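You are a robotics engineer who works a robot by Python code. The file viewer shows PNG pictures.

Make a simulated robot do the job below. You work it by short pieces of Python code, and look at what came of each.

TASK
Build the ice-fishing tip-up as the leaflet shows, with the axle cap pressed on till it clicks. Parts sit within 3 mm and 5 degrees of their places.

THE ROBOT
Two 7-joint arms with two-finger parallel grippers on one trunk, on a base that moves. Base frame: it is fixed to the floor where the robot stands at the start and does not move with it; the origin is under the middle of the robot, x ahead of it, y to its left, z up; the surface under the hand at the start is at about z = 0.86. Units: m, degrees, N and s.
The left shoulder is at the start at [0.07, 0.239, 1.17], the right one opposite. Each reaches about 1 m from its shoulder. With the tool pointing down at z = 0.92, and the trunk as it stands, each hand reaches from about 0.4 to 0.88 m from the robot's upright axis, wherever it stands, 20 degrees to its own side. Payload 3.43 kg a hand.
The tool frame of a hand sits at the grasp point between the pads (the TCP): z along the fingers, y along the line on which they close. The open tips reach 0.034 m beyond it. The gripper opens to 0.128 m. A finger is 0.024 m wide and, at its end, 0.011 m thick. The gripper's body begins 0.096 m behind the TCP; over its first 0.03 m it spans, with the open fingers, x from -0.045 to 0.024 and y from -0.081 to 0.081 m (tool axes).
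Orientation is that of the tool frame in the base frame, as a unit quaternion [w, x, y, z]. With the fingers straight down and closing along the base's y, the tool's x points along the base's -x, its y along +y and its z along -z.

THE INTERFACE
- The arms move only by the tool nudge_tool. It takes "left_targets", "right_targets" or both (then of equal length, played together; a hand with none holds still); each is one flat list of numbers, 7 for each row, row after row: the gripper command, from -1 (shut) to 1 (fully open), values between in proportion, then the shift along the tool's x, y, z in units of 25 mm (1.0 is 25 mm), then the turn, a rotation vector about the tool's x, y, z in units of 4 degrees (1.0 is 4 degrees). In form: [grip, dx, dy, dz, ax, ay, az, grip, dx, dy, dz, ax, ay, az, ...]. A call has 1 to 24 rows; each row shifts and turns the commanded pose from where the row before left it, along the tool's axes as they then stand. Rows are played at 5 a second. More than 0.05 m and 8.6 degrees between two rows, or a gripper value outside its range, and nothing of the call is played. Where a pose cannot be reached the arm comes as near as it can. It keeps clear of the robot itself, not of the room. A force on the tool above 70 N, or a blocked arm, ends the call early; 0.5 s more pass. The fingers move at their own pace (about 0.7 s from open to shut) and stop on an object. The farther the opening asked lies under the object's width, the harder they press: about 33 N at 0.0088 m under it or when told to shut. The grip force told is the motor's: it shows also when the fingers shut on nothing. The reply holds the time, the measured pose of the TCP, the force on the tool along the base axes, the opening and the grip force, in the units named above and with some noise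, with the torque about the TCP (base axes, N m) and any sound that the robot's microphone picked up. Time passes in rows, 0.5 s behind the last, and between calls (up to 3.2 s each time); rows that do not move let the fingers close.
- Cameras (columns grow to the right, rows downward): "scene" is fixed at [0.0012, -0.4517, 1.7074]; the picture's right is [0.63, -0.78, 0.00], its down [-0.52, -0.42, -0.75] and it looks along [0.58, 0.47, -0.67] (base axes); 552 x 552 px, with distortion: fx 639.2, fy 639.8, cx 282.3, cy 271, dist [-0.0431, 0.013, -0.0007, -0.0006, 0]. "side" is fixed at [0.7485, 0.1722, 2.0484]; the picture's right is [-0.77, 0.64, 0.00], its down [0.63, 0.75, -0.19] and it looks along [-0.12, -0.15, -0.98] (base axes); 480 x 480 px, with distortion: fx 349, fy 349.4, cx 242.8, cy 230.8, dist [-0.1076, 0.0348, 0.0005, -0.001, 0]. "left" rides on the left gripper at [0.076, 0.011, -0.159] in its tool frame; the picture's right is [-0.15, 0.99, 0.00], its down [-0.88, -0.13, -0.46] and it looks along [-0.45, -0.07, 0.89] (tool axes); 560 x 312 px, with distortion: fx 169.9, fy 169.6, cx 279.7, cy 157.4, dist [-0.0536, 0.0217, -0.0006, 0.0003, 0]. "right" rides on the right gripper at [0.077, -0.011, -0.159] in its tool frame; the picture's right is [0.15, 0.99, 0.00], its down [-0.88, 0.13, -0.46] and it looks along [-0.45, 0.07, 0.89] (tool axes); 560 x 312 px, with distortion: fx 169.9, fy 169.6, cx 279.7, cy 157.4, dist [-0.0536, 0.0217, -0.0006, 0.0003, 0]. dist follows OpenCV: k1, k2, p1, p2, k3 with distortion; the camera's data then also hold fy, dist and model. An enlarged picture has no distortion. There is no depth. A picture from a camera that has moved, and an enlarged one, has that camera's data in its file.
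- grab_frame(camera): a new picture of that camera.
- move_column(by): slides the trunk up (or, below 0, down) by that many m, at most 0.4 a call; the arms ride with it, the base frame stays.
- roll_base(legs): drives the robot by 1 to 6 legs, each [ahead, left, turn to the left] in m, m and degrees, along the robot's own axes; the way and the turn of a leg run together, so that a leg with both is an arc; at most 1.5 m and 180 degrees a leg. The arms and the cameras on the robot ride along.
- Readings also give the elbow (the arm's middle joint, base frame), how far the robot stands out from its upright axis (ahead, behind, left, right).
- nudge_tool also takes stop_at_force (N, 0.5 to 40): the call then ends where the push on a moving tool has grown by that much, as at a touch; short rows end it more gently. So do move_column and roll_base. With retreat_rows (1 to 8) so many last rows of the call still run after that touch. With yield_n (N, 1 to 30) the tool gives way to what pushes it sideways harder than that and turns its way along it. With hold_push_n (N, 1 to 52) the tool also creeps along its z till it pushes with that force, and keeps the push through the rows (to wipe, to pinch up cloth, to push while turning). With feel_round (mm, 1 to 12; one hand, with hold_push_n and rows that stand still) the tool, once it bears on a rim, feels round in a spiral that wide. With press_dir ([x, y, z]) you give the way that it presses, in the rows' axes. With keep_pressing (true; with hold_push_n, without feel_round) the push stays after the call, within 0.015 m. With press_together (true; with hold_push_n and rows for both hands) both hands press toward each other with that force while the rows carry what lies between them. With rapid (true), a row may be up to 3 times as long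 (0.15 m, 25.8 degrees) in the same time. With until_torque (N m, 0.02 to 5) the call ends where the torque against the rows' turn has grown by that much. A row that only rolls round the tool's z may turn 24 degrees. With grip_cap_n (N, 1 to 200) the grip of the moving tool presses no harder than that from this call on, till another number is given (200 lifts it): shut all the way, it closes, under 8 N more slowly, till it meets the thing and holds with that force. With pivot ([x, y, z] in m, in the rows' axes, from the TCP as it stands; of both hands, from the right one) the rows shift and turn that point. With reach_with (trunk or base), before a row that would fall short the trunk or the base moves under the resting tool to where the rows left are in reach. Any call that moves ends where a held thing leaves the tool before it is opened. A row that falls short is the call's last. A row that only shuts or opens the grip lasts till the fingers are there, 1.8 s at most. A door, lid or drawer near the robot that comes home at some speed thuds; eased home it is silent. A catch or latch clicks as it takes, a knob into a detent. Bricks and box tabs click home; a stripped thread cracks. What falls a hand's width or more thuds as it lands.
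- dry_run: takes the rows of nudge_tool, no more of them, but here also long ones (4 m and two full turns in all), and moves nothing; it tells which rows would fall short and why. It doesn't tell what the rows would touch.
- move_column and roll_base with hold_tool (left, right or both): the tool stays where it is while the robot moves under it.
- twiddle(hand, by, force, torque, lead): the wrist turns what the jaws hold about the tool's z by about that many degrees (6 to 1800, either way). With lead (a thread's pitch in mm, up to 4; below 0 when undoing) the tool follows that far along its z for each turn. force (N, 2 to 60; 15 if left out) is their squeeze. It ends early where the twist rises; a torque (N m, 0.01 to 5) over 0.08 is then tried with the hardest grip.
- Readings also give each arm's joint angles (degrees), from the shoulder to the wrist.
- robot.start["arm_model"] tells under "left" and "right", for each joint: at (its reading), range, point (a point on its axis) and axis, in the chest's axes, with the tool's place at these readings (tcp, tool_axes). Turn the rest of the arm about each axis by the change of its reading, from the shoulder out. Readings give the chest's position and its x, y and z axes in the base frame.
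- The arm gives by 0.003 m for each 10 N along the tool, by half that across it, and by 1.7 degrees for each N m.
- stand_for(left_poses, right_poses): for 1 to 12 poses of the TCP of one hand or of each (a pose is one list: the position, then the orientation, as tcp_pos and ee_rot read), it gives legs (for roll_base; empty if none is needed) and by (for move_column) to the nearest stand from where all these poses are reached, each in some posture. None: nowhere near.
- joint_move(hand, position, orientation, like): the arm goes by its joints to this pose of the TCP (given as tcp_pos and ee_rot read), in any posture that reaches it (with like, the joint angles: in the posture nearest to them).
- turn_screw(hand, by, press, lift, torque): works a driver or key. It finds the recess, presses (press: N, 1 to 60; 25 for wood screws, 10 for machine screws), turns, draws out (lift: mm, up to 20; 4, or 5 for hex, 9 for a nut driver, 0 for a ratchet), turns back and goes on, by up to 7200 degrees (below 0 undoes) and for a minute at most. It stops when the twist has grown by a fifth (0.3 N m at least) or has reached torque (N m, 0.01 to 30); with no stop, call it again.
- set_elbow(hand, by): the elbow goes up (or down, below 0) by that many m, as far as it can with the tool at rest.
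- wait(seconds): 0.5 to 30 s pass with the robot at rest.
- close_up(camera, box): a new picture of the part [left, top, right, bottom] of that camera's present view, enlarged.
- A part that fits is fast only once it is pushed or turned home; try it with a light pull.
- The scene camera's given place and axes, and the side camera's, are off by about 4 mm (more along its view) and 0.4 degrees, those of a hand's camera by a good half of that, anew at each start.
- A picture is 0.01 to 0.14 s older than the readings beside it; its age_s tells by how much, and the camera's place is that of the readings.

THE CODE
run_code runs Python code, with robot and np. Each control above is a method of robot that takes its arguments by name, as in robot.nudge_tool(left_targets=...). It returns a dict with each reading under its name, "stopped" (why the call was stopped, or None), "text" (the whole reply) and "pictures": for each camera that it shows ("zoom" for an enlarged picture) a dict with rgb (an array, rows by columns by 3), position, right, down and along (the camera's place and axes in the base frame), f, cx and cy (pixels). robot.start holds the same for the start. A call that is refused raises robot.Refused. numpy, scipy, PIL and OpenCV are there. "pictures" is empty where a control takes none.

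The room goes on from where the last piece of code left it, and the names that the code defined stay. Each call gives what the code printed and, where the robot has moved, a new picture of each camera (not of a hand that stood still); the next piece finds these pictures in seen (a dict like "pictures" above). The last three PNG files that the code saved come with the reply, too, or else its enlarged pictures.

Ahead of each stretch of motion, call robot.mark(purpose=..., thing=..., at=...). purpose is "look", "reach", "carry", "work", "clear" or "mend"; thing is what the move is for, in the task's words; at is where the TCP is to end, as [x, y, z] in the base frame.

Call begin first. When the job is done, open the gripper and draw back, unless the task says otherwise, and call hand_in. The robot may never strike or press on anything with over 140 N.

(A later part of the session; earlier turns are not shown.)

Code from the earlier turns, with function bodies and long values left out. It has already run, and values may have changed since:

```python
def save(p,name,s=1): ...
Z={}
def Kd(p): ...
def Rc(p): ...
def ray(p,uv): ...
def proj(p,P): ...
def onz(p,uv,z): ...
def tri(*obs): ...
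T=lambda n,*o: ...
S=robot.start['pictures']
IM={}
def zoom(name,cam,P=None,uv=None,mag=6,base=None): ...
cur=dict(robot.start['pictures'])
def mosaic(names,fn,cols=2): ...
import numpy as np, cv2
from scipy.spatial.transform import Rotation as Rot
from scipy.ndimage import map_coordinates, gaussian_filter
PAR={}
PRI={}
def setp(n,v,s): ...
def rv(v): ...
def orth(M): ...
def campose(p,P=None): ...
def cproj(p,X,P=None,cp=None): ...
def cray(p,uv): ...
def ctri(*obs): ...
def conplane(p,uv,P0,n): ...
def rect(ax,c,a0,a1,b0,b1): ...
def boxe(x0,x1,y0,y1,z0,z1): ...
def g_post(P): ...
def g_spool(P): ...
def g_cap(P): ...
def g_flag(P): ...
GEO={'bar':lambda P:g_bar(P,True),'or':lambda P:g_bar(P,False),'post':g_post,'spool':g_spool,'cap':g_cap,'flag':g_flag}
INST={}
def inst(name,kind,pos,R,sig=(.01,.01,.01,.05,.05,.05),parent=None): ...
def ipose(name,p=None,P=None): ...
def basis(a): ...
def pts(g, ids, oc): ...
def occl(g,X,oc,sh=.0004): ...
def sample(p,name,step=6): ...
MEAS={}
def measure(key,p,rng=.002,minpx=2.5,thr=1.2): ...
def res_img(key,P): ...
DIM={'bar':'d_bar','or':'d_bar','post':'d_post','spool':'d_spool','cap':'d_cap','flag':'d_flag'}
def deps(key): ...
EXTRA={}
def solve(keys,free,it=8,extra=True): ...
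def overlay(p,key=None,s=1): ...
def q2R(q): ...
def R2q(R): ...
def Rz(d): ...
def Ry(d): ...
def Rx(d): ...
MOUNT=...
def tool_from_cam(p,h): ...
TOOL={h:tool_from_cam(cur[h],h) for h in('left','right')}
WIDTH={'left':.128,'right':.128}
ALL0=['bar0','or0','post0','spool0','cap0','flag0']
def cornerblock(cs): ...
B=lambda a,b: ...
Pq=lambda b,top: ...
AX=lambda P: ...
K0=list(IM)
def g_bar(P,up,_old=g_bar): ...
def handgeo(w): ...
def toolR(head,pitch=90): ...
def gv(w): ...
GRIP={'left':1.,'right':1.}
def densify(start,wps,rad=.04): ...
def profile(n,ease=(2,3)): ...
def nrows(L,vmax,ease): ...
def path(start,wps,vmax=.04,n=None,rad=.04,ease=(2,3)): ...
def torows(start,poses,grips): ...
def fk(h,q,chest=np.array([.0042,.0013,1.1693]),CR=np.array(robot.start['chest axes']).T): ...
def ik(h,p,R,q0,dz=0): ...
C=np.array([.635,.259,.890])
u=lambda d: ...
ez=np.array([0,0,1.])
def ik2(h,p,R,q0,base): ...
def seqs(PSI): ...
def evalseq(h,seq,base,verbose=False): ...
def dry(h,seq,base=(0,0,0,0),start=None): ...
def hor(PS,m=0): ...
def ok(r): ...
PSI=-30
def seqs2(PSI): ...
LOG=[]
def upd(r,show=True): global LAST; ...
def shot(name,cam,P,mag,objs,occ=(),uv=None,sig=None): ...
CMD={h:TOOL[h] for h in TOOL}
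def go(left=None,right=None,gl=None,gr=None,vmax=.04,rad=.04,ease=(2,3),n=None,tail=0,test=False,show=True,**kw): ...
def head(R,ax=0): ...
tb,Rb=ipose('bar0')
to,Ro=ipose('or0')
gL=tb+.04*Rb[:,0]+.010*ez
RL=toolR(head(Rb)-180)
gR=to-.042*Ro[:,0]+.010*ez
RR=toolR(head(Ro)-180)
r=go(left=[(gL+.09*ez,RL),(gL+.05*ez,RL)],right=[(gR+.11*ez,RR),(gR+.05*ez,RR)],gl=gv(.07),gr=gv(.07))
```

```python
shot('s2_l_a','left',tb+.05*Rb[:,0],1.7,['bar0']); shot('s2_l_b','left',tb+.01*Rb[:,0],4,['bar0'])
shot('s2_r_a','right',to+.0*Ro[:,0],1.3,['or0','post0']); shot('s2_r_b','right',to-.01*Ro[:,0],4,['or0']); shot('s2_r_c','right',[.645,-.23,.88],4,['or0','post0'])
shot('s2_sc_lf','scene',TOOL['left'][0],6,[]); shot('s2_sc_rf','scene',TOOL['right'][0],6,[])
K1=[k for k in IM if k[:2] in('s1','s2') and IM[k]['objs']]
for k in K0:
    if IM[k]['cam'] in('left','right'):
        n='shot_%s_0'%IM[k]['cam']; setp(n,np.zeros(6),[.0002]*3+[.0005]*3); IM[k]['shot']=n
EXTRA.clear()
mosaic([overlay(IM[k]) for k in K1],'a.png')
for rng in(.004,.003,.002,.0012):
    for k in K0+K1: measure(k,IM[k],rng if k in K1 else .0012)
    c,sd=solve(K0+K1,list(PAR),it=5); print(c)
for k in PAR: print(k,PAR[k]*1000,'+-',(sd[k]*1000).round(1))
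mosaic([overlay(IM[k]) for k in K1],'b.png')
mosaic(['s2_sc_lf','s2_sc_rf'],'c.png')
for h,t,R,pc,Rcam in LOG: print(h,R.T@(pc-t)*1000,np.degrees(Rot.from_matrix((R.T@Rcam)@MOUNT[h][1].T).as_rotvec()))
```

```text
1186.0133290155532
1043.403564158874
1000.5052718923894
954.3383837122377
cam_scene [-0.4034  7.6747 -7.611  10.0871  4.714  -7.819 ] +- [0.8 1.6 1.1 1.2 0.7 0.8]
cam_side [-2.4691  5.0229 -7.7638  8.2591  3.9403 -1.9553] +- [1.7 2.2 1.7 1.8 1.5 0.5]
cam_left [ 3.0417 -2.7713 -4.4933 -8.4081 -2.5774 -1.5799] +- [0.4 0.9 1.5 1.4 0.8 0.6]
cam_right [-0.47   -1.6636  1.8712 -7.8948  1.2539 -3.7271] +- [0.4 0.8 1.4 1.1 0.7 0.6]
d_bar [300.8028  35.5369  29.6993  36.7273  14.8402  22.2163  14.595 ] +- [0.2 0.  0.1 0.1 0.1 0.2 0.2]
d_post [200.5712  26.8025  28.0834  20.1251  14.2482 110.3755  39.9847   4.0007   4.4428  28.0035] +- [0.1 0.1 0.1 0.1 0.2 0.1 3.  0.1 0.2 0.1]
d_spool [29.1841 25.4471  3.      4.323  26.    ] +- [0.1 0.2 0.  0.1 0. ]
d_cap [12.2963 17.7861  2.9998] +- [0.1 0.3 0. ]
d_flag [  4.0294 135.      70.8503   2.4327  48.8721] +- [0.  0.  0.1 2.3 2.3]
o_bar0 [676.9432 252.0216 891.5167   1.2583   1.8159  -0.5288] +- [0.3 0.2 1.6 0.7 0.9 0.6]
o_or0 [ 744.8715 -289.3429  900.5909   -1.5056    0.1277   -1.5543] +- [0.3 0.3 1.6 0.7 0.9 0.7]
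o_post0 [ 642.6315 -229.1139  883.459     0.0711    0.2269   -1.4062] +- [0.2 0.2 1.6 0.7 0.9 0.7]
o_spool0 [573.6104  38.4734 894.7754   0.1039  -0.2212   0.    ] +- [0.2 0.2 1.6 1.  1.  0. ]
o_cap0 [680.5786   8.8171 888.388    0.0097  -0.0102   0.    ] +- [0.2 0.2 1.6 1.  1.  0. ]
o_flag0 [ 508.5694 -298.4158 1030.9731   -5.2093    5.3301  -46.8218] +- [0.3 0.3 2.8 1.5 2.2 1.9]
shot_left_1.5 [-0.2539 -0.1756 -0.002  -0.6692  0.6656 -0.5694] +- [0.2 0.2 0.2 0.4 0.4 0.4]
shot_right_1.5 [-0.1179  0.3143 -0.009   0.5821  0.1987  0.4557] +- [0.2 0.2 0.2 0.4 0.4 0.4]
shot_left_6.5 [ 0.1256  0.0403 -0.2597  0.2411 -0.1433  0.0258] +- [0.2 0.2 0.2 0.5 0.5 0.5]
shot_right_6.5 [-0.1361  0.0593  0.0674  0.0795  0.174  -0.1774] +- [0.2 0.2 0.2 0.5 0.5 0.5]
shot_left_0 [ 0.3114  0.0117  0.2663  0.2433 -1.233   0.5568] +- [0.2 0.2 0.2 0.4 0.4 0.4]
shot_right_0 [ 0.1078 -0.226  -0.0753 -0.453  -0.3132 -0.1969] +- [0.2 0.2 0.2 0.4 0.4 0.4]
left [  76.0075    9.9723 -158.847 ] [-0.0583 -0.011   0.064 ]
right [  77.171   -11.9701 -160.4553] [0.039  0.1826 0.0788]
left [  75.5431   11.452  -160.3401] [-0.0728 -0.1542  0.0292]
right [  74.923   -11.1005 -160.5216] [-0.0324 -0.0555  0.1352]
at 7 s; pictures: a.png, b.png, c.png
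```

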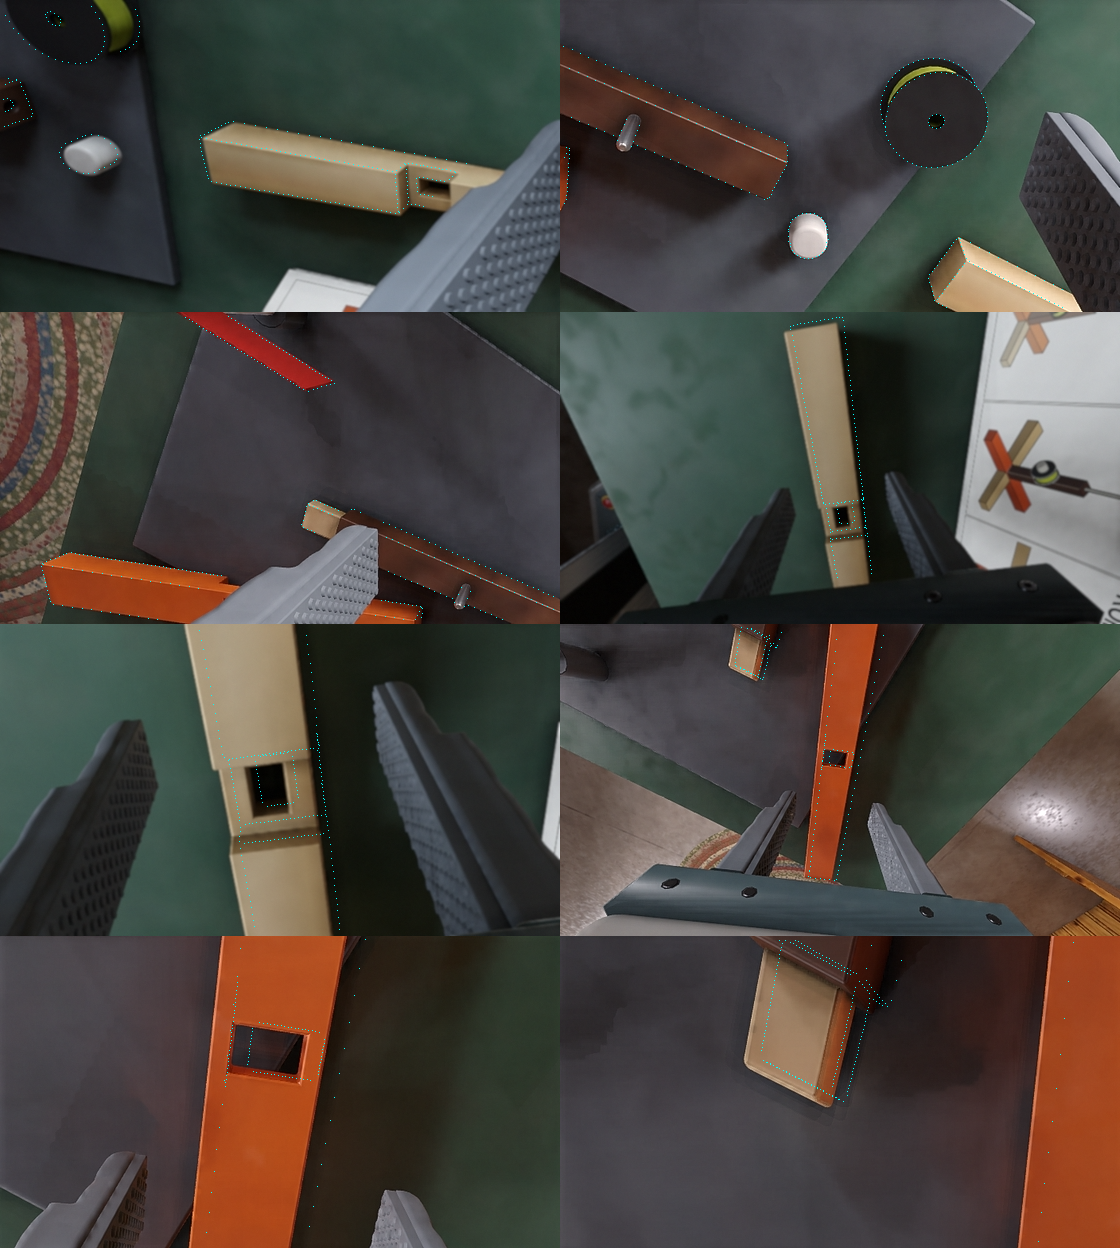

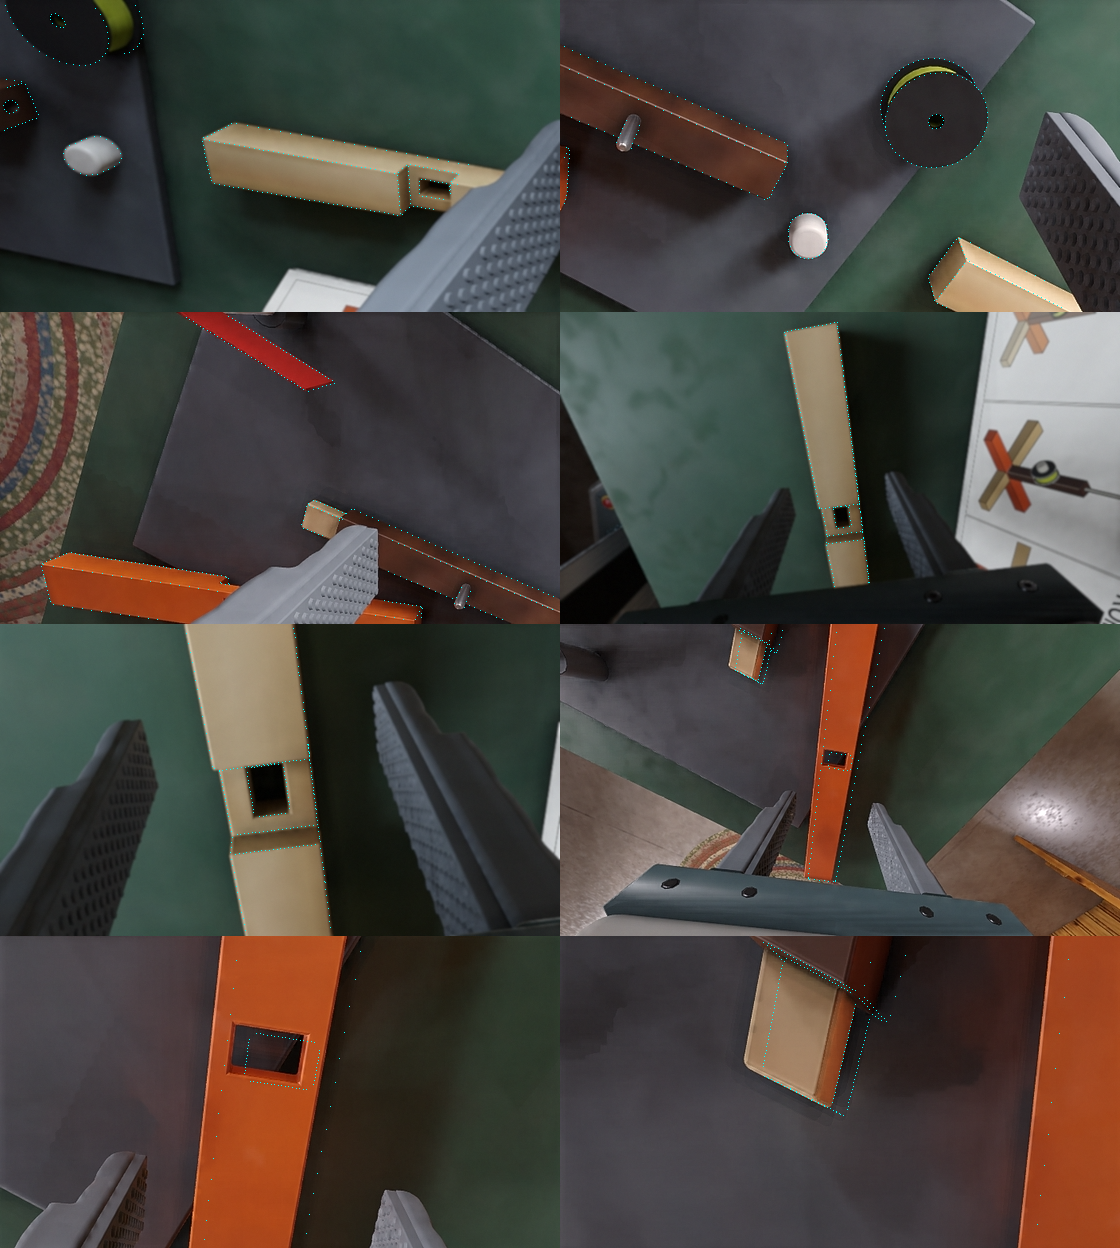

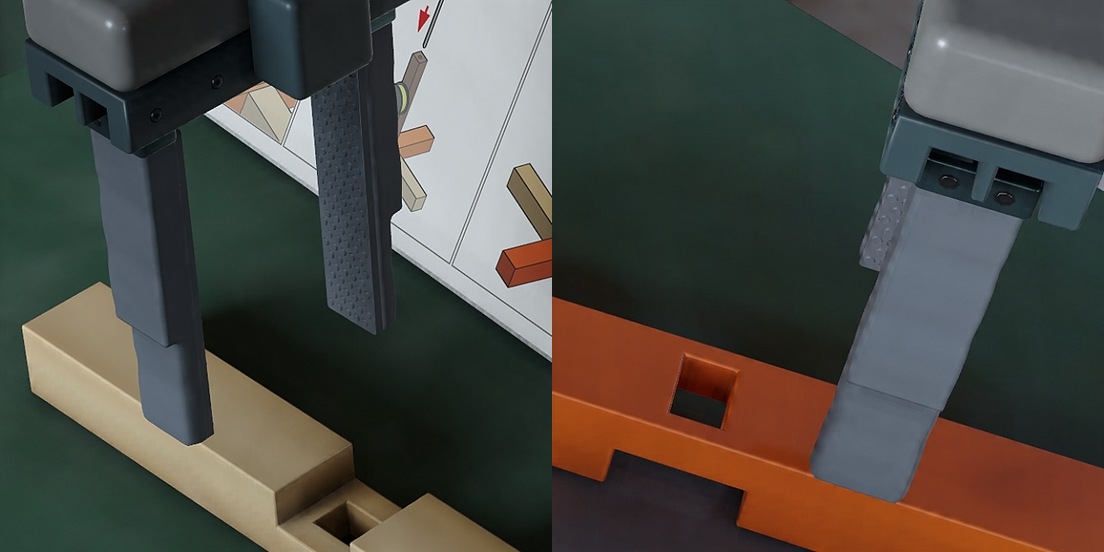

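```python
def score_setup(keys):
    out=[]
    for k in keys:
        p=IM[k]
        if '_g' not in p: p['_g']=gaussian_filter(np.sqrt(p['rgb'].astype(float))*16,(.8,.8,0))
        G=gaussian_filter(p['_g'],(1.,1.,0)); gy,gx=np.gradient(G,axis=(0,1))
        for name in p['objs']:
            ids,uv,n,dep=sample(p,name)
            if len(ids): out.append((p,name,ids,n,gx,gy))
    return out
def score(su,only=None):
    s=0
    for p,name,ids,n,gx,gy in su:
        if only and name not in only: continue
        cp=campose(p); t,R=ipose(name,p); X=pts(GEO[INST[name]['kind']](PAR),ids,R.T@(cp[0]-t))@R.T+t
        uv=np.round(cproj(p,X,cp=cp)).astype(int); H,W=gx.shape[:2]; m=(uv[:,0]>=0)&(uv[:,0]<W)&(uv[:,1]>=0)&(uv[:,1]<H); a,b=uv[m,1],uv[m,0]
        s+=np.minimum(np.linalg.norm(gx[a,b]*n[m,:1]+gy[a,b]*n[m,1:],axis=1),12).sum()
    return s
def coarse(keys,par,axes=((0,.008,.001),(1,.008,.001)),only=None):
    import itertools
    su=score_setup(keys); v0=PAR[par].copy(); best=(-1,None)
    for d in itertools.product(*[np.arange(-r,r+1e-9,s) for a,r,s in axes]):
        v=v0.copy()
        for (a,_,_),x in zip(axes,d): v[a]+=x
        PAR[par]=v; s=score(su,only)
        if s>best[0]: best=(s,v)
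    PAR[par]=best[1]; return best[1]-v0
# redo from the start set
for k in K0: measure(k,IM[k],.0015)
base_free=[k for k in PAR if not k.startswith('shot')]
for k in PAR:
    if k.startswith('shot'): PAR[k][:]=0
for rng in(.002,.0012):
    c,sd=solve(K0,base_free,it=8)
    for k in K0: measure(k,IM[k],rng)
print(c,[ (k,(PAR[k]*1000).round(1)) for k in PAR if k.startswith('cam')])
shots=sorted({IM[k]['shot'] for k in K1})
for s in shots:
    ks=[k for k in K1 if IM[k]['shot']==s]; PRI[s]=(np.zeros(6),np.array([.005]*3+[.005]*3))
    print(s,coarse(ks,s)*1000)
    for rng in(.002,.0015,.001):
        for k in ks: measure(k,IM[k],rng)
        c,sd=solve(ks,[s],it=6)
    print('  ',PAR[s]*1000,c)
mosaic([overlay(IM[k]) for k in K1],'b.png')
```

```text
781.9065982227132 [('cam_scene', array([-0.3,  5.3, -1.2,  8.5,  6.2, -5.6])), ('cam_side', array([-5. ,  5.3, -3. ,  7.1,  4.6,  0.5])), ('cam_left', array([ 1.2,  0.1, -3.2, -9.8,  0.8,  1. ])), ('cam_right', array([ 0.3,  0.4,  5.4, -7.3, -0.1, -1.7]))]
shot_left_1.5 [-1. -2.  0.  0.  0.  0.]
   [-1.264  -0.3303 -2.0175 -4.7531 -0.251  -0.1918] 28.973434792535958
shot_left_6.5 [5. 3. 0. 0. 0. 0.]
   [ 5.1332 -1.2041 -8.0266 -0.238   3.9172 -1.9555] 53.019771431771474
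shot_right_1.5 [0. 0. 0. 0. 0. 0.]
   [ 0.1816  0.9486 -0.0327 -1.9668  0.4186 -0.4605] 51.936439661535175
shot_right_6.5 [4. 4. 0. 0. 0. 0.]
   [ 5.3506  2.4863  1.1104  4.8711  3.1519 -1.3622] 59.99952825421333
at 7 s; pictures: b.png
```

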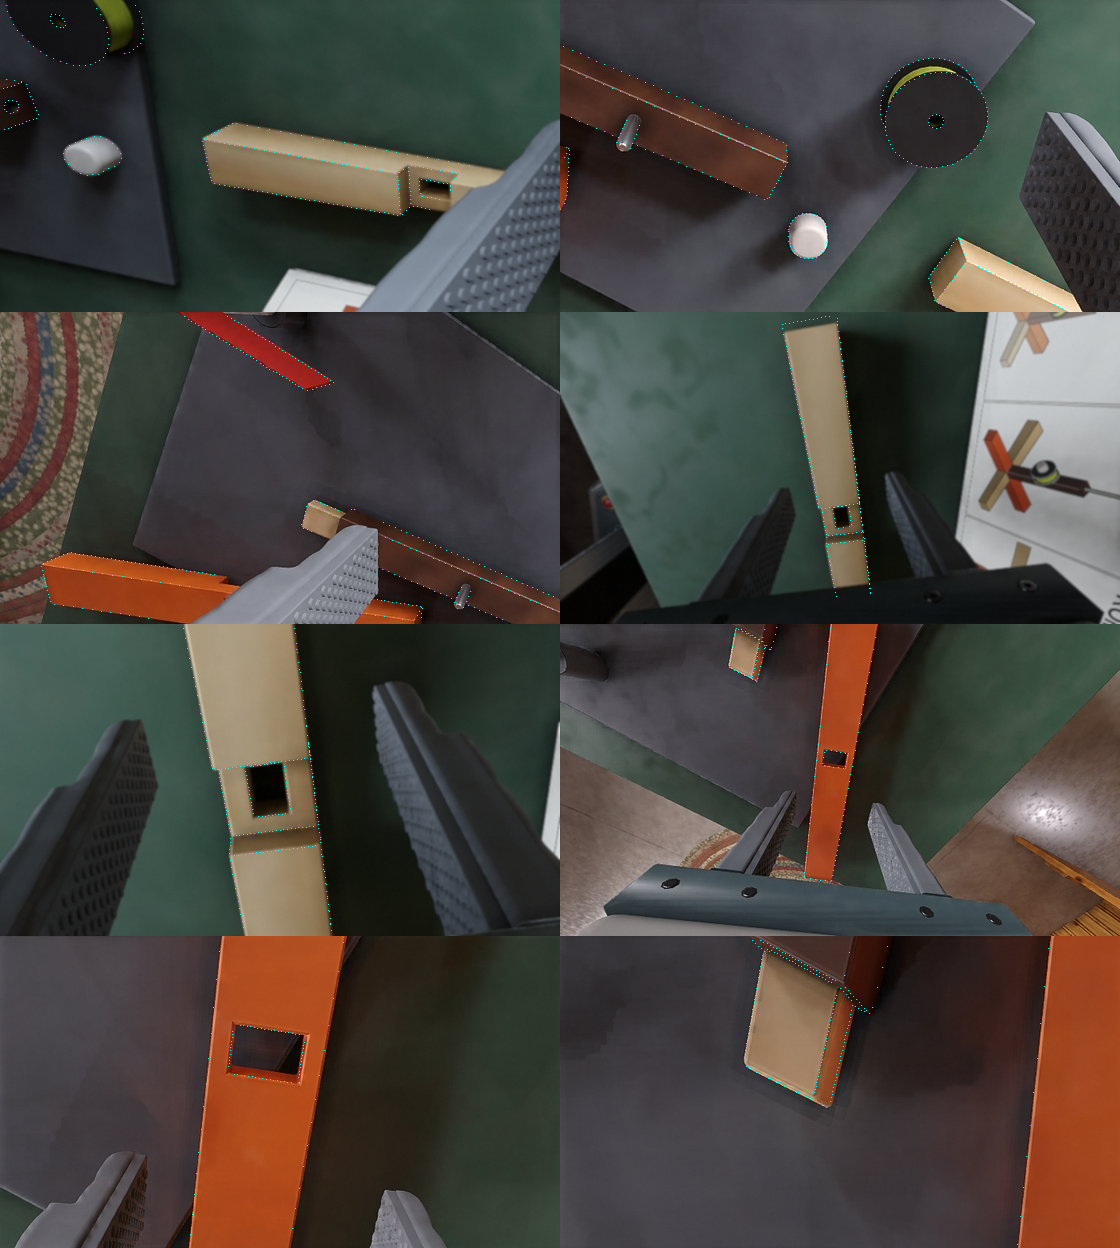

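```python
setp('d_fing',[.012,.011,.034,0.],[.0003,.0005,.0003,.0007])
def g_fing(P,w):
    a,t,z,dy=P['d_fing']; s=[];b=[]
    for sg in(1,-1):
        y0=sg*(w/2+dy); y1=sg*(w/2+dy+t)
        s+=rect(2,z,-a,a,y0,y1)+[([x,y0,-.03],[x,y0,z]) for x in(-a,a)]+[([x,y1,.012],[x,y1,z]) for x in(-a,a)]
        b.append((-a,a,min(y0,y1),max(y0,y1),-.1,z))
    return s,[],[],b,[]
def fing(h,w):
    n='f_%s_%.4f'%(h,w); GEO[n]=lambda P,w=w:g_fing(P,w); DIM[n]='d_fing'
    if n not in INST: inst(n,n,[0,0,0],np.eye(3),1e-6,parent=h)
    return n
def fshot(name,h,src=None):
    p=dict(IM[src]); p['objs']=[fing(h,p['width'][h])]; p['occ']=[]; p['width']=dict(p['width']); p['width'][h]=1.; IM[name]=p; return name
KF=[fshot('f2_l','left','s2_l_b'),fshot('f2_sl','left','s2_sc_lf'),fshot('f2_sr','right','s2_sc_rf')]
shot('t','right',TOOL['right'][0]+TOOL['right'][1][:,2]*.015,4,[]); KF.append(fshot('f2_r','right','t'))
KF+=[fshot('f0_l','left','s0_l_bar'),fshot('f0_r1','right','s0_r_flag'),fshot('f0_r2','right','s0_r_spool'),fshot('f0_sr1','right','s0_sc_tenon'),fshot('f0_sr2','right','s0_sc_post'),fshot('f0_sd','right','s0_sd_flag')]
s='shot_left_6.5'; PAR[s][:]=0; ks=[k for k in K1 if IM[k]['shot']==s]
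print(coarse(ks,s,((0,.008,.001),(1,.008,.001),(2,.004,.002))))
for k in ks: measure(k,IM[k],.002)
solve(ks,[s]); print(PAR[s]*1000)
for k in ks: measure(k,IM[k],.0012)
for s in PAR:
    if s.startswith('shot'): PRI[s]=(np.zeros(6),np.array([.0005]*3+[.0012]*3))
def allfree(): return [k for k in PAR if not k.startswith('o_f_')]
c,sd=solve(K0+K1,allfree(),it=25); print(c)
for k in K0+K1: measure(k,IM[k],.0012)
c,sd=solve(K0+K1,allfree(),it=10); print(c)
for k in allfree(): print(k,(PAR[k]*1000).round(2),'+-',(sd[k]*1000).round(1))
mosaic([overlay(IM[k]) for k in K1],'a.png')
mosaic([overlay(IM[k]) for k in KF if IM[k]['cam'] in('left','right')],'b.png')
mosaic([overlay(IM[k]) for k in KF if IM[k]['cam'] not in('left','right')],'c.png',3)
```

```text
[ 0.005  0.002 -0.002  0.     0.     0.   ]
[ 5.2971 -0.7805 -7.0991  0.2075  4.1784 -1.9667]
923.883869950695
952.1848155937439
cam_scene [-3.99  6.16 -3.82  9.06  6.91 -5.2 ] +- [1.  1.6 1.3 1.1 0.9 0.9]
cam_side [-2.32  4.81 -4.38  7.99  5.1   1.39] +- [1.7 2.2 1.8 1.8 1.5 0.9]
cam_left [ 2.82 -2.08 -3.99 -7.3  -3.02  1.12] +- [0.6 0.9 1.5 1.6 1.1 1.2]
cam_right [ 2.62 -1.52  2.35 -6.14 -0.86 -0.59] +- [0.5 0.8 1.4 1.3 1.1 1.1]
d_bar [299.72  35.41  29.62  36.58  14.81  21.95  14.64] +- [0.3 0.1 0.1 0.1 0.1 0.2 0.1]
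d_post [199.75  26.69  27.98  20.01  14.4  109.94  39.99   3.98   4.46  27.97] +- [0.2 0.1 0.1 0.1 0.2 0.1 3.  0.1 0.2 0.1]
d_spool [29.04 25.43  3.    4.31 26.  ] +- [0.1 0.2 0.  0.1 0. ]
d_cap [12.29 17.67  3.  ] +- [0.1 0.3 0. ]
d_flag [  4.01 135.    70.56   2.43  48.73] +- [0.  0.  0.1 2.3 2.3]
o_bar0 [676.59 252.06 892.26   0.93   1.99  -3.97] +- [0.5 0.5 1.6 0.7 0.9 1. ]
o_or0 [ 742.39 -287.53  901.43   -1.51    0.02   -4.97] +- [0.5 0.5 1.6 0.8 0.9 1. ]
o_post0 [ 640.81 -227.16  884.3     0.39    0.02   -4.39] +- [0.4 0.4 1.6 0.7 0.9 1. ]
o_spool0 [572.85  39.6  895.82   0.04  -0.18  -0.  ] +- [0.4 0.4 1.6 1.  1.  0. ]
o_cap0 [679.36   9.67 889.24   0.    -0.01   0.  ] +- [0.4 0.4 1.6 1.  1.  0. ]
o_flag0 [ 507.04 -295.75 1031.65   -5.15    5.86  -49.86] +- [0.5 0.5 2.8 1.5 2.2 2.1]
shot_left_1.5 [-0.19 -0.21  0.04 -1.17  0.21 -0.05] +- [0.5 0.4 0.5 0.9 1.  0.9]
shot_right_1.5 [ 0.35  0.43 -0.23  0.14 -0.54  0.33] +- [0.4 0.4 0.4 0.9 0.9 0.8]
shot_left_6.5 [ 0.25 -0.15 -0.75  0.3   0.03 -0.38] +- [0.5 0.5 0.4 1.2 1.2 0.9]
shot_right_6.5 [ 0.18  0.34  0.33  0.7   0.2  -0.48] +- [0.5 0.5 0.4 1.2 1.2 0.9]
shot_left_0 [-0.05  0.09  0.75  0.71 -1.62  0.2 ] +- [0.4 0.4 0.4 0.9 1.  0.8]
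shot_right_0 [-0.25 -0.44 -0.21  0.01 -0.9   0.18] +- [0.4 0.4 0.4 0.9 0.9 0.8]
d_fing [12. 11. 34.  0.] +- [0.3 0.5 0.3 0.7]
at 7 s; pictures: a.png, b.png, c.png
```

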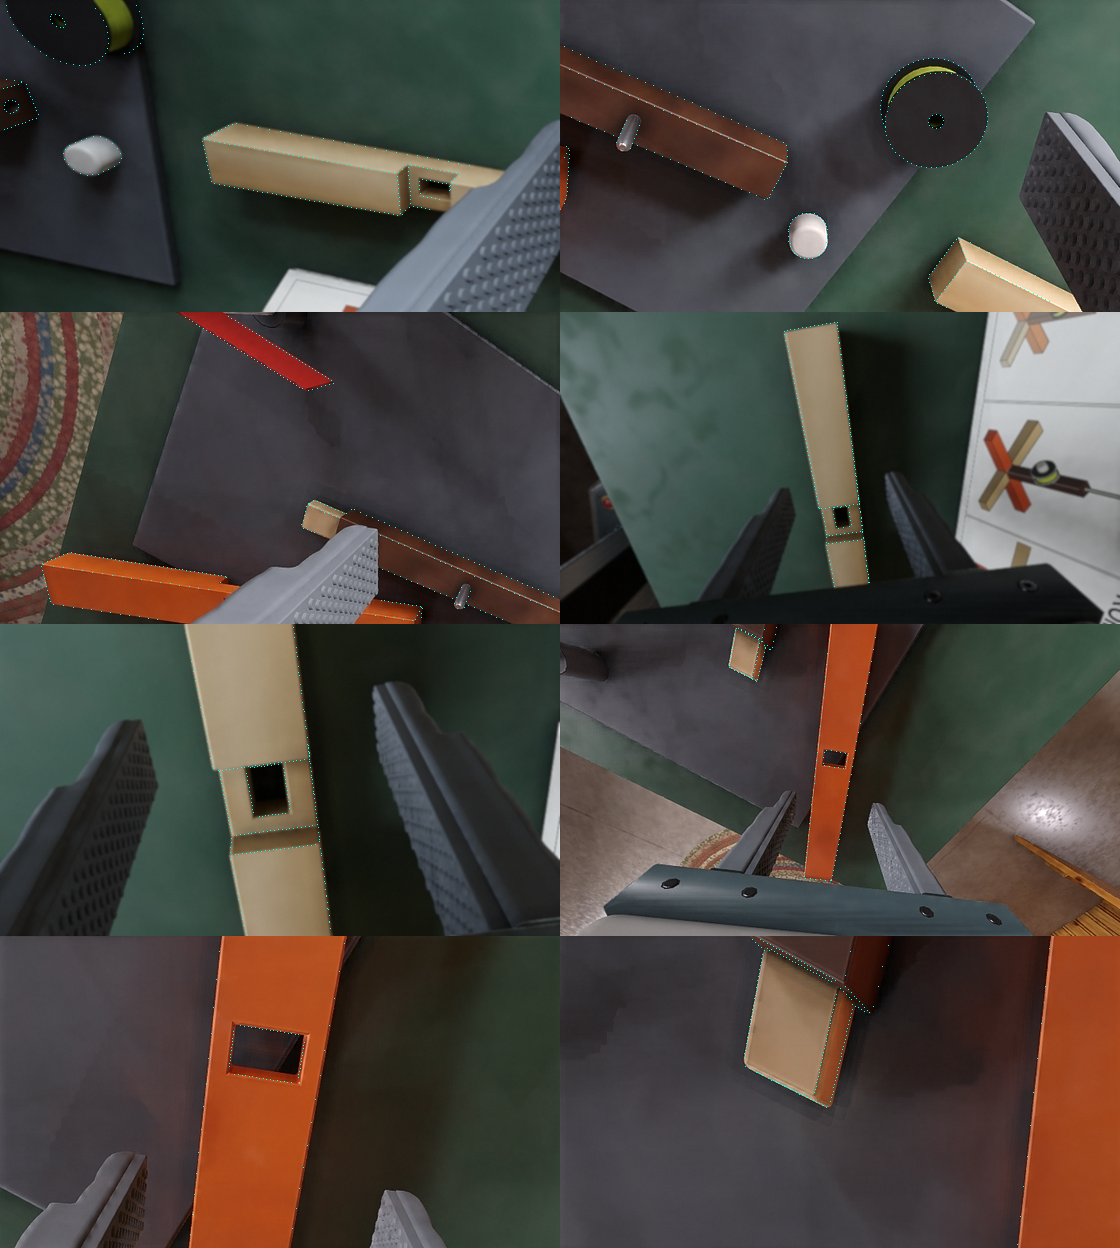

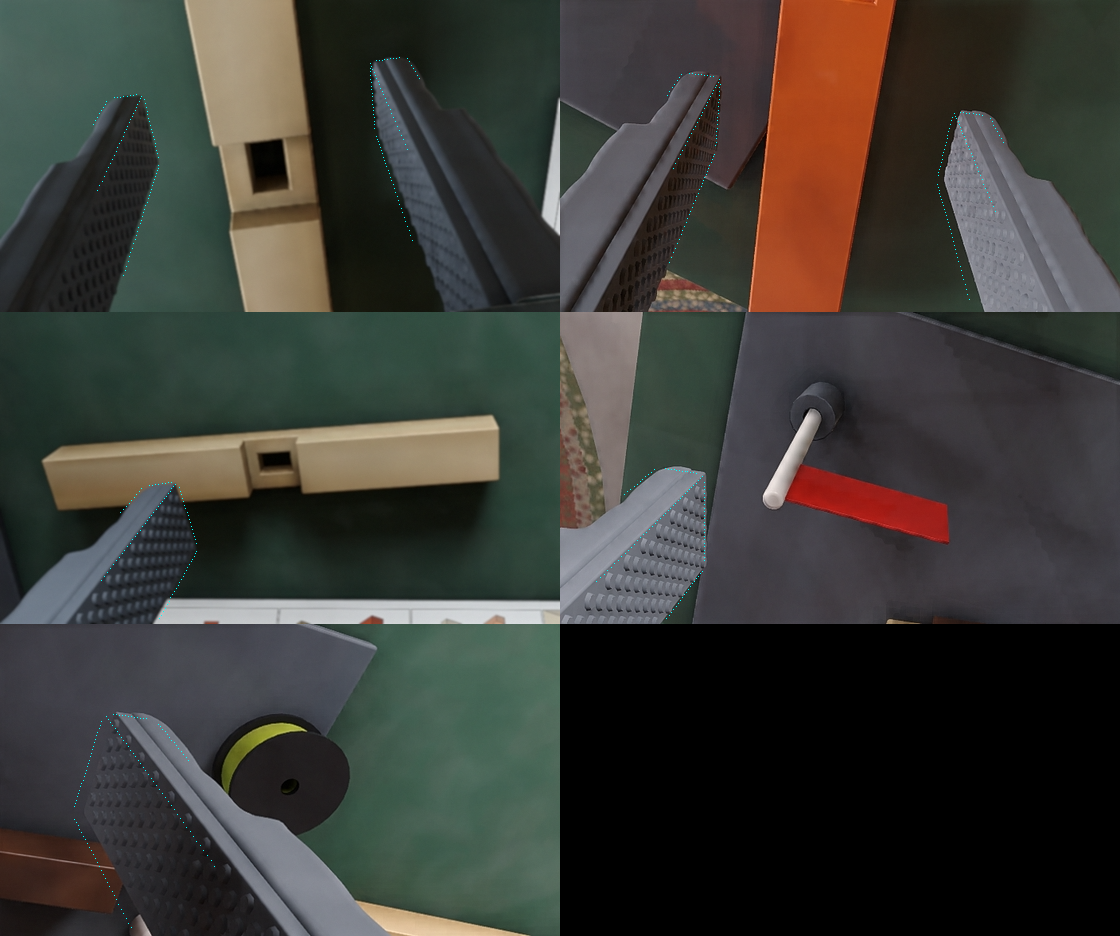

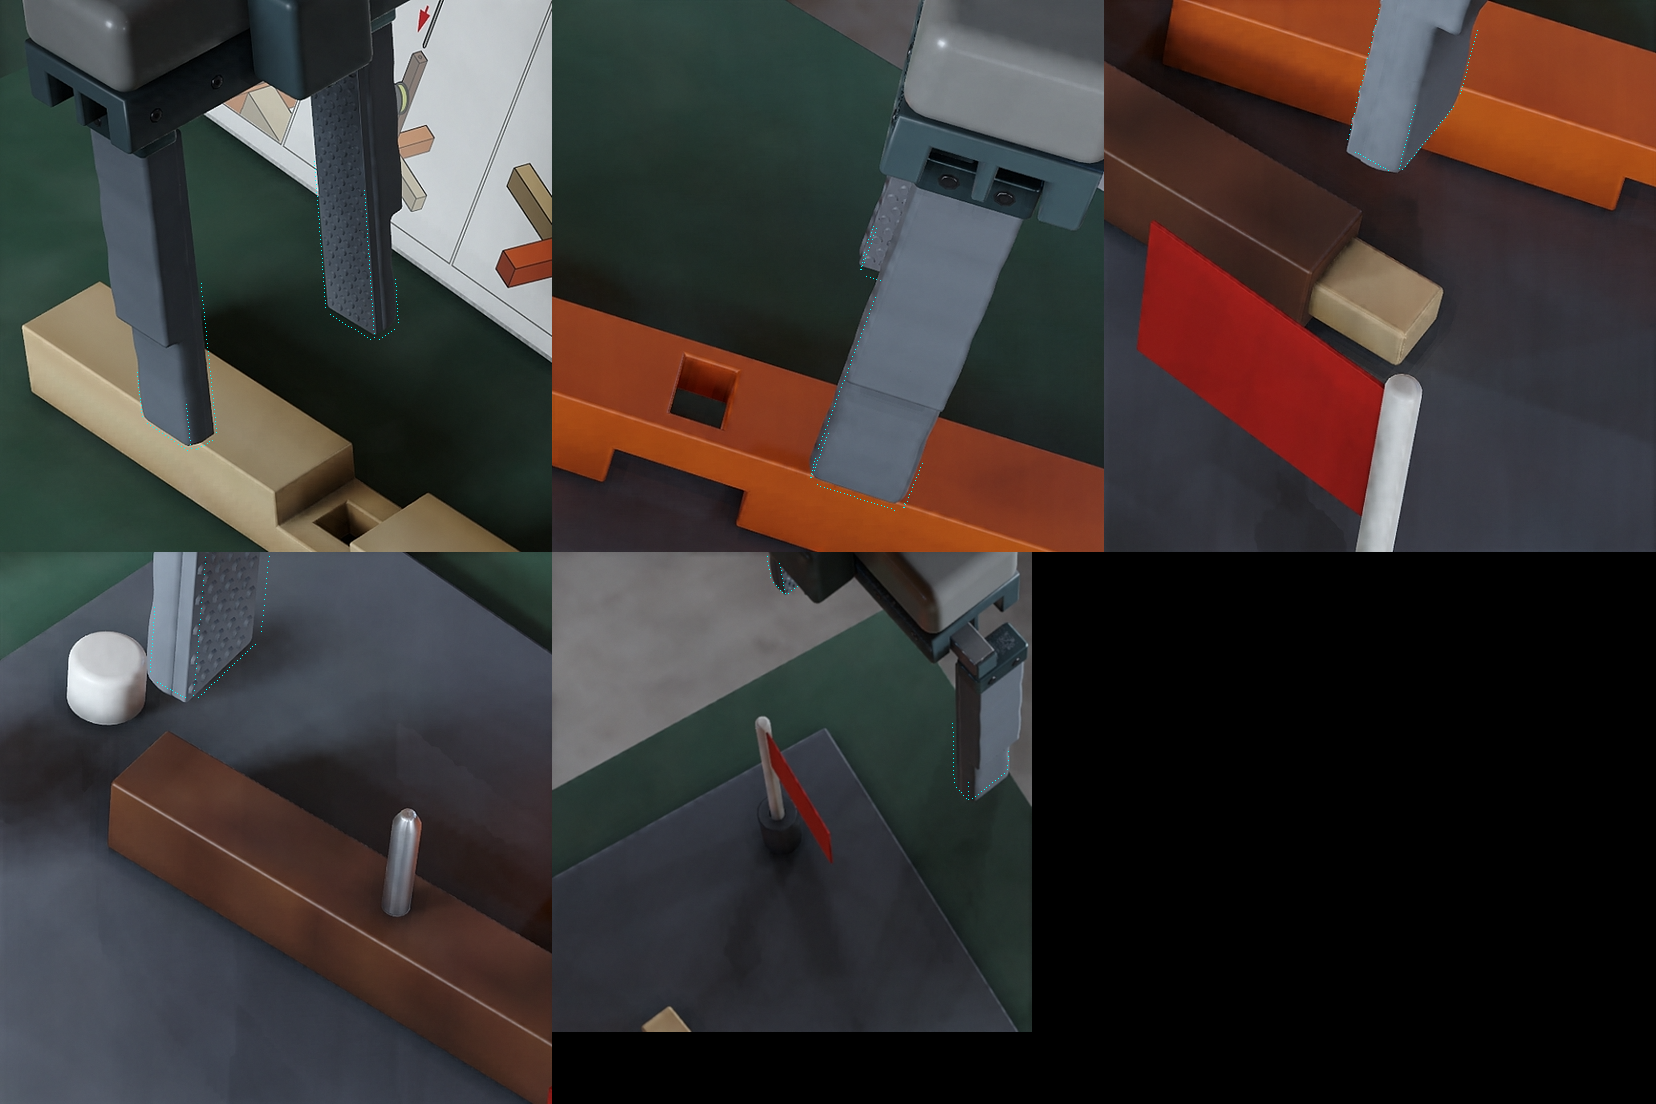

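```python
PRI['d_fing']=(np.array([.012,.011,.034,.0007]),np.array([.001,.001,.0004,.001]))
def meas(keys,rng):
    for k in keys:
        measure(k,IM[k],rng)
        for n in MEAS[k]['m']:
            if n.startswith('f_'):
                a=MEAS[k]['m'][n]; MEAS[k]['m'][n]=(a[0],a[1],a[2],a[3]*1.5)
KALL=K0+K1+KF
for rng in(.002,.0015,.0012):
    meas(KF,rng); meas(K0+K1,.0012); c,sd=solve(KALL,allfree(),it=6); print(c)
for k in allfree(): print(k,(PAR[k]*1000).round(2),'+-',(sd[k]*1000).round(1))
mosaic([overlay(IM[k]) for k in KF if IM[k]['cam'] in('left','right')],'b.png')
mosaic([overlay(IM[k]) for k in KF if IM[k]['cam'] not in('left','right')],'c.png',3)
for k in('scene','side'): S[k]=dict(S[k]); S[k]['cam']=k
print(ctri((S['scene'],(178,179)),(S['side'],(293,405))), ctri((S['scene'],(301,267)),(S['side'],(227,293))))
Z['sd_leaf']['cam']='side'; Z['sd_above']['cam']='side'
print(conplane(Z['sd_leaf'],(201,37),[0,0,.865],ez),conplane(Z['sd_leaf'],(395,367),[0,0,.865],ez))
```

```text
1082.4414223644033
1057.1920097628984
1051.7645787177478
cam_scene [-2.36  1.31 -5.42  3.84  5.72 -2.45] +- [0.3 0.6 0.4 0.5 0.3 0.5]
cam_side [-5.5   4.77 -4.91  8.81  7.83  1.22] +- [1.  1.8 0.7 1.6 0.9 0.3]
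cam_left [ 2.4  -1.68 -3.87 -4.81 -3.11  1.24] +- [0.2 0.4 0.5 1.4 1.  0.8]
cam_right [ 1.21 -0.24  2.48 -2.23 -0.43  0.22] +- [0.2 0.3 0.5 1.  0.9 0.7]
d_bar [300.06  35.4   29.78  36.61  14.89  21.98  14.67] +- [0.2 0.  0.1 0.1 0.1 0.2 0.1]
d_post [199.99  26.67  28.    20.01  14.51 110.05  40.     4.     4.45  28.19] +- [0.1 0.1 0.1 0.1 0.2 0.1 3.  0.1 0.2 0.1]
d_spool [29.08 25.44  3.    4.31 26.  ] +- [0.1 0.2 0.  0.1 0. ]
d_cap [12.26 17.81  3.  ] +- [0.1 0.3 0. ]
d_flag [  4.02 135.    70.63   2.35  48.83] +- [0.  0.  0.1 2.3 2.3]
o_bar0 [675.94 251.5  891.19   0.37   2.34  -4.29] +- [0.2 0.2 0.5 0.6 0.9 0.5]
o_or0 [ 741.68 -288.76  900.23   -0.86    0.46   -5.36] +- [0.3 0.1 0.5 0.7 0.9 0.6]
o_post0 [ 639.97 -228.21  883.51    0.11    0.35   -4.76] +- [0.2 0.1 0.5 0.7 0.9 0.6]
o_spool0 [572.04  38.89 895.27   0.09  -0.14  -0.  ] +- [0.2 0.2 0.5 1.  1.  0. ]
o_cap0 [678.58   8.86 888.28   0.01  -0.01   0.  ] +- [0.2 0.2 0.5 1.  1.  0. ]
o_flag0 [ 506.6  -296.71 1032.07   -5.65    9.68  -50.25] +- [0.2 0.2 2.4 1.4 2.  1.8]
shot_left_1.5 [-0.3  -0.11 -0.   -1.05  0.66 -0.02] +- [0.4 0.4 0.4 0.9 0.9 0.8]
shot_right_1.5 [-0.15  0.6  -0.14  0.58  0.34  0.46] +- [0.3 0.4 0.3 0.8 0.8 0.7]
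shot_left_6.5 [ 0.08 -0.52 -0.99 -0.1   0.26 -0.34] +- [0.3 0.4 0.4 1.1 1.1 0.9]
shot_right_6.5 [ 0.41  0.1  -0.39  0.35 -0.34 -0.28] +- [0.3 0.3 0.3 1.1 1.1 0.9]
shot_left_0 [-0.1   0.09  0.66  0.56 -1.37  0.22] +- [0.4 0.3 0.4 0.9 0.9 0.8]
shot_right_0 [-0.54 -0.19  0.06 -0.22 -0.19  0.46] +- [0.3 0.2 0.3 0.8 0.8 0.7]
d_fing [11.99 10.15 34.07  1.05] +- [0.1 0.1 0.4 0.1]
(array([0.8378, 0.5363, 0.8682]), array([0.1357, 0.1357])) (array([0.7725, 0.1206, 0.8656]), array([1.9192, 1.9192]))
[0.7725 0.1206 0.865 ] [0.8364 0.5356 0.865 ]
at 7 s; pictures: b.png, c.png
```

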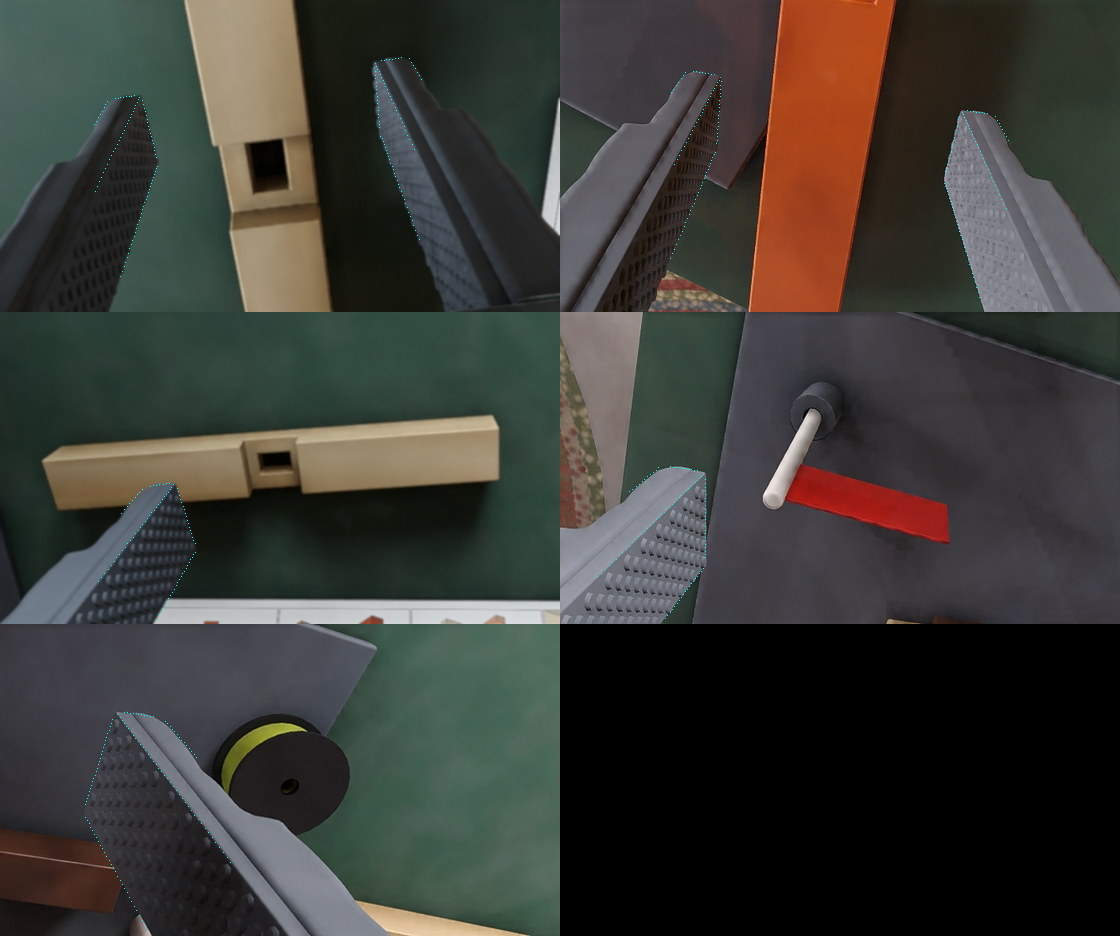

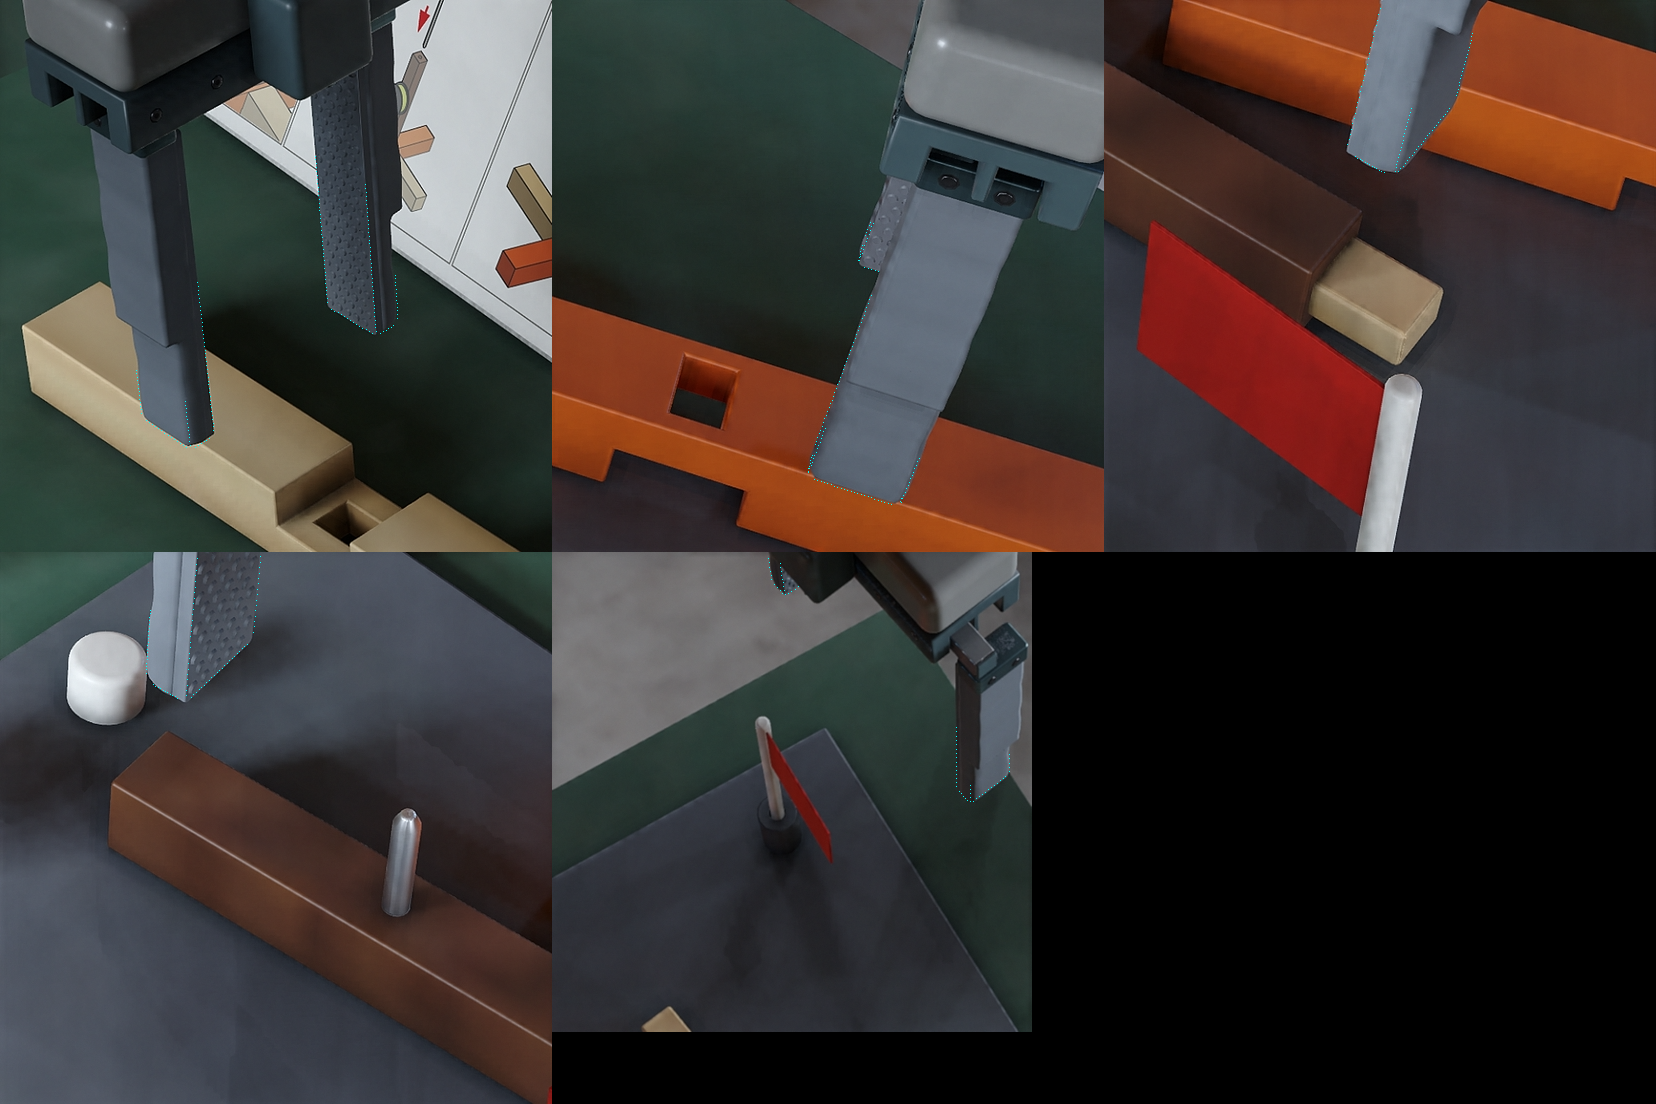

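```python
def truetool(h):
    k='shot_%s_%.1f'%(h,LAST['t']); tp,tR=TOOL[h]
    if k in PAR:
        s=PAR[k]; o=np.array(cur[h]['position']); Rs=rv(s[3:]); return o+s[:3]+Rs@(tp-o),Rs@tR
    return tp,tR
tb,Rb=ipose('bar0'); to,Ro=ipose('or0')
gL=tb+.04*Rb[:,0]+.010*ez; RL=toolR(head(Rb)-180)
gR=to-.043*Ro[:,0]+.010*ez; RR=toolR(head(Ro)-180)
CMD={h:truetool(h) for h in TOOL}
robot.mark(purpose='reach',thing='lower bar and orange cross bar',at=list(gL))
def shut_after(n,g0): return lambda i,N: g0 if i<N-n else -1.
r=go(left=[(gL,RL)],right=[(gR,RR)],vmax=.02,ease=(1,2),tail=3,gl=shut_after(2,gv(.06)),gr=shut_after(2,gv(.06)))
```

```text
left tcp [0.679  0.2922 0.9013] err mm [0.04 0.77 0.05] deg [ 0.11 -0.01 -0.21] F [0.7, 0.6, -0.5] T [-0.05, -0.08, -0.01] w 0.0355 33.4 q [87.2, 17.4, -90.3, 68.1, 87.8, -87.8, -59.5]
right tcp [ 0.752  -0.3298  0.9104] err mm [-0.57  0.56  0.14] deg [ 0.32  0.01 -0.07] F [1.4, -0.5, 1.2] T [-0.01, -0.03, -0.05] w 0.0355 33.3 q [91.6, 62.0, -96.4, 81.5, -88.5, 84.8, -69.4]
t 9.0 rows 8 stopped None | left joints allow a turn about the tool's z of: [110.0, -230.0] | right joints allow a turn about the tool's z of: [240.0, -100.0]
at 9 s; pictures: scene, right, left, side
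```

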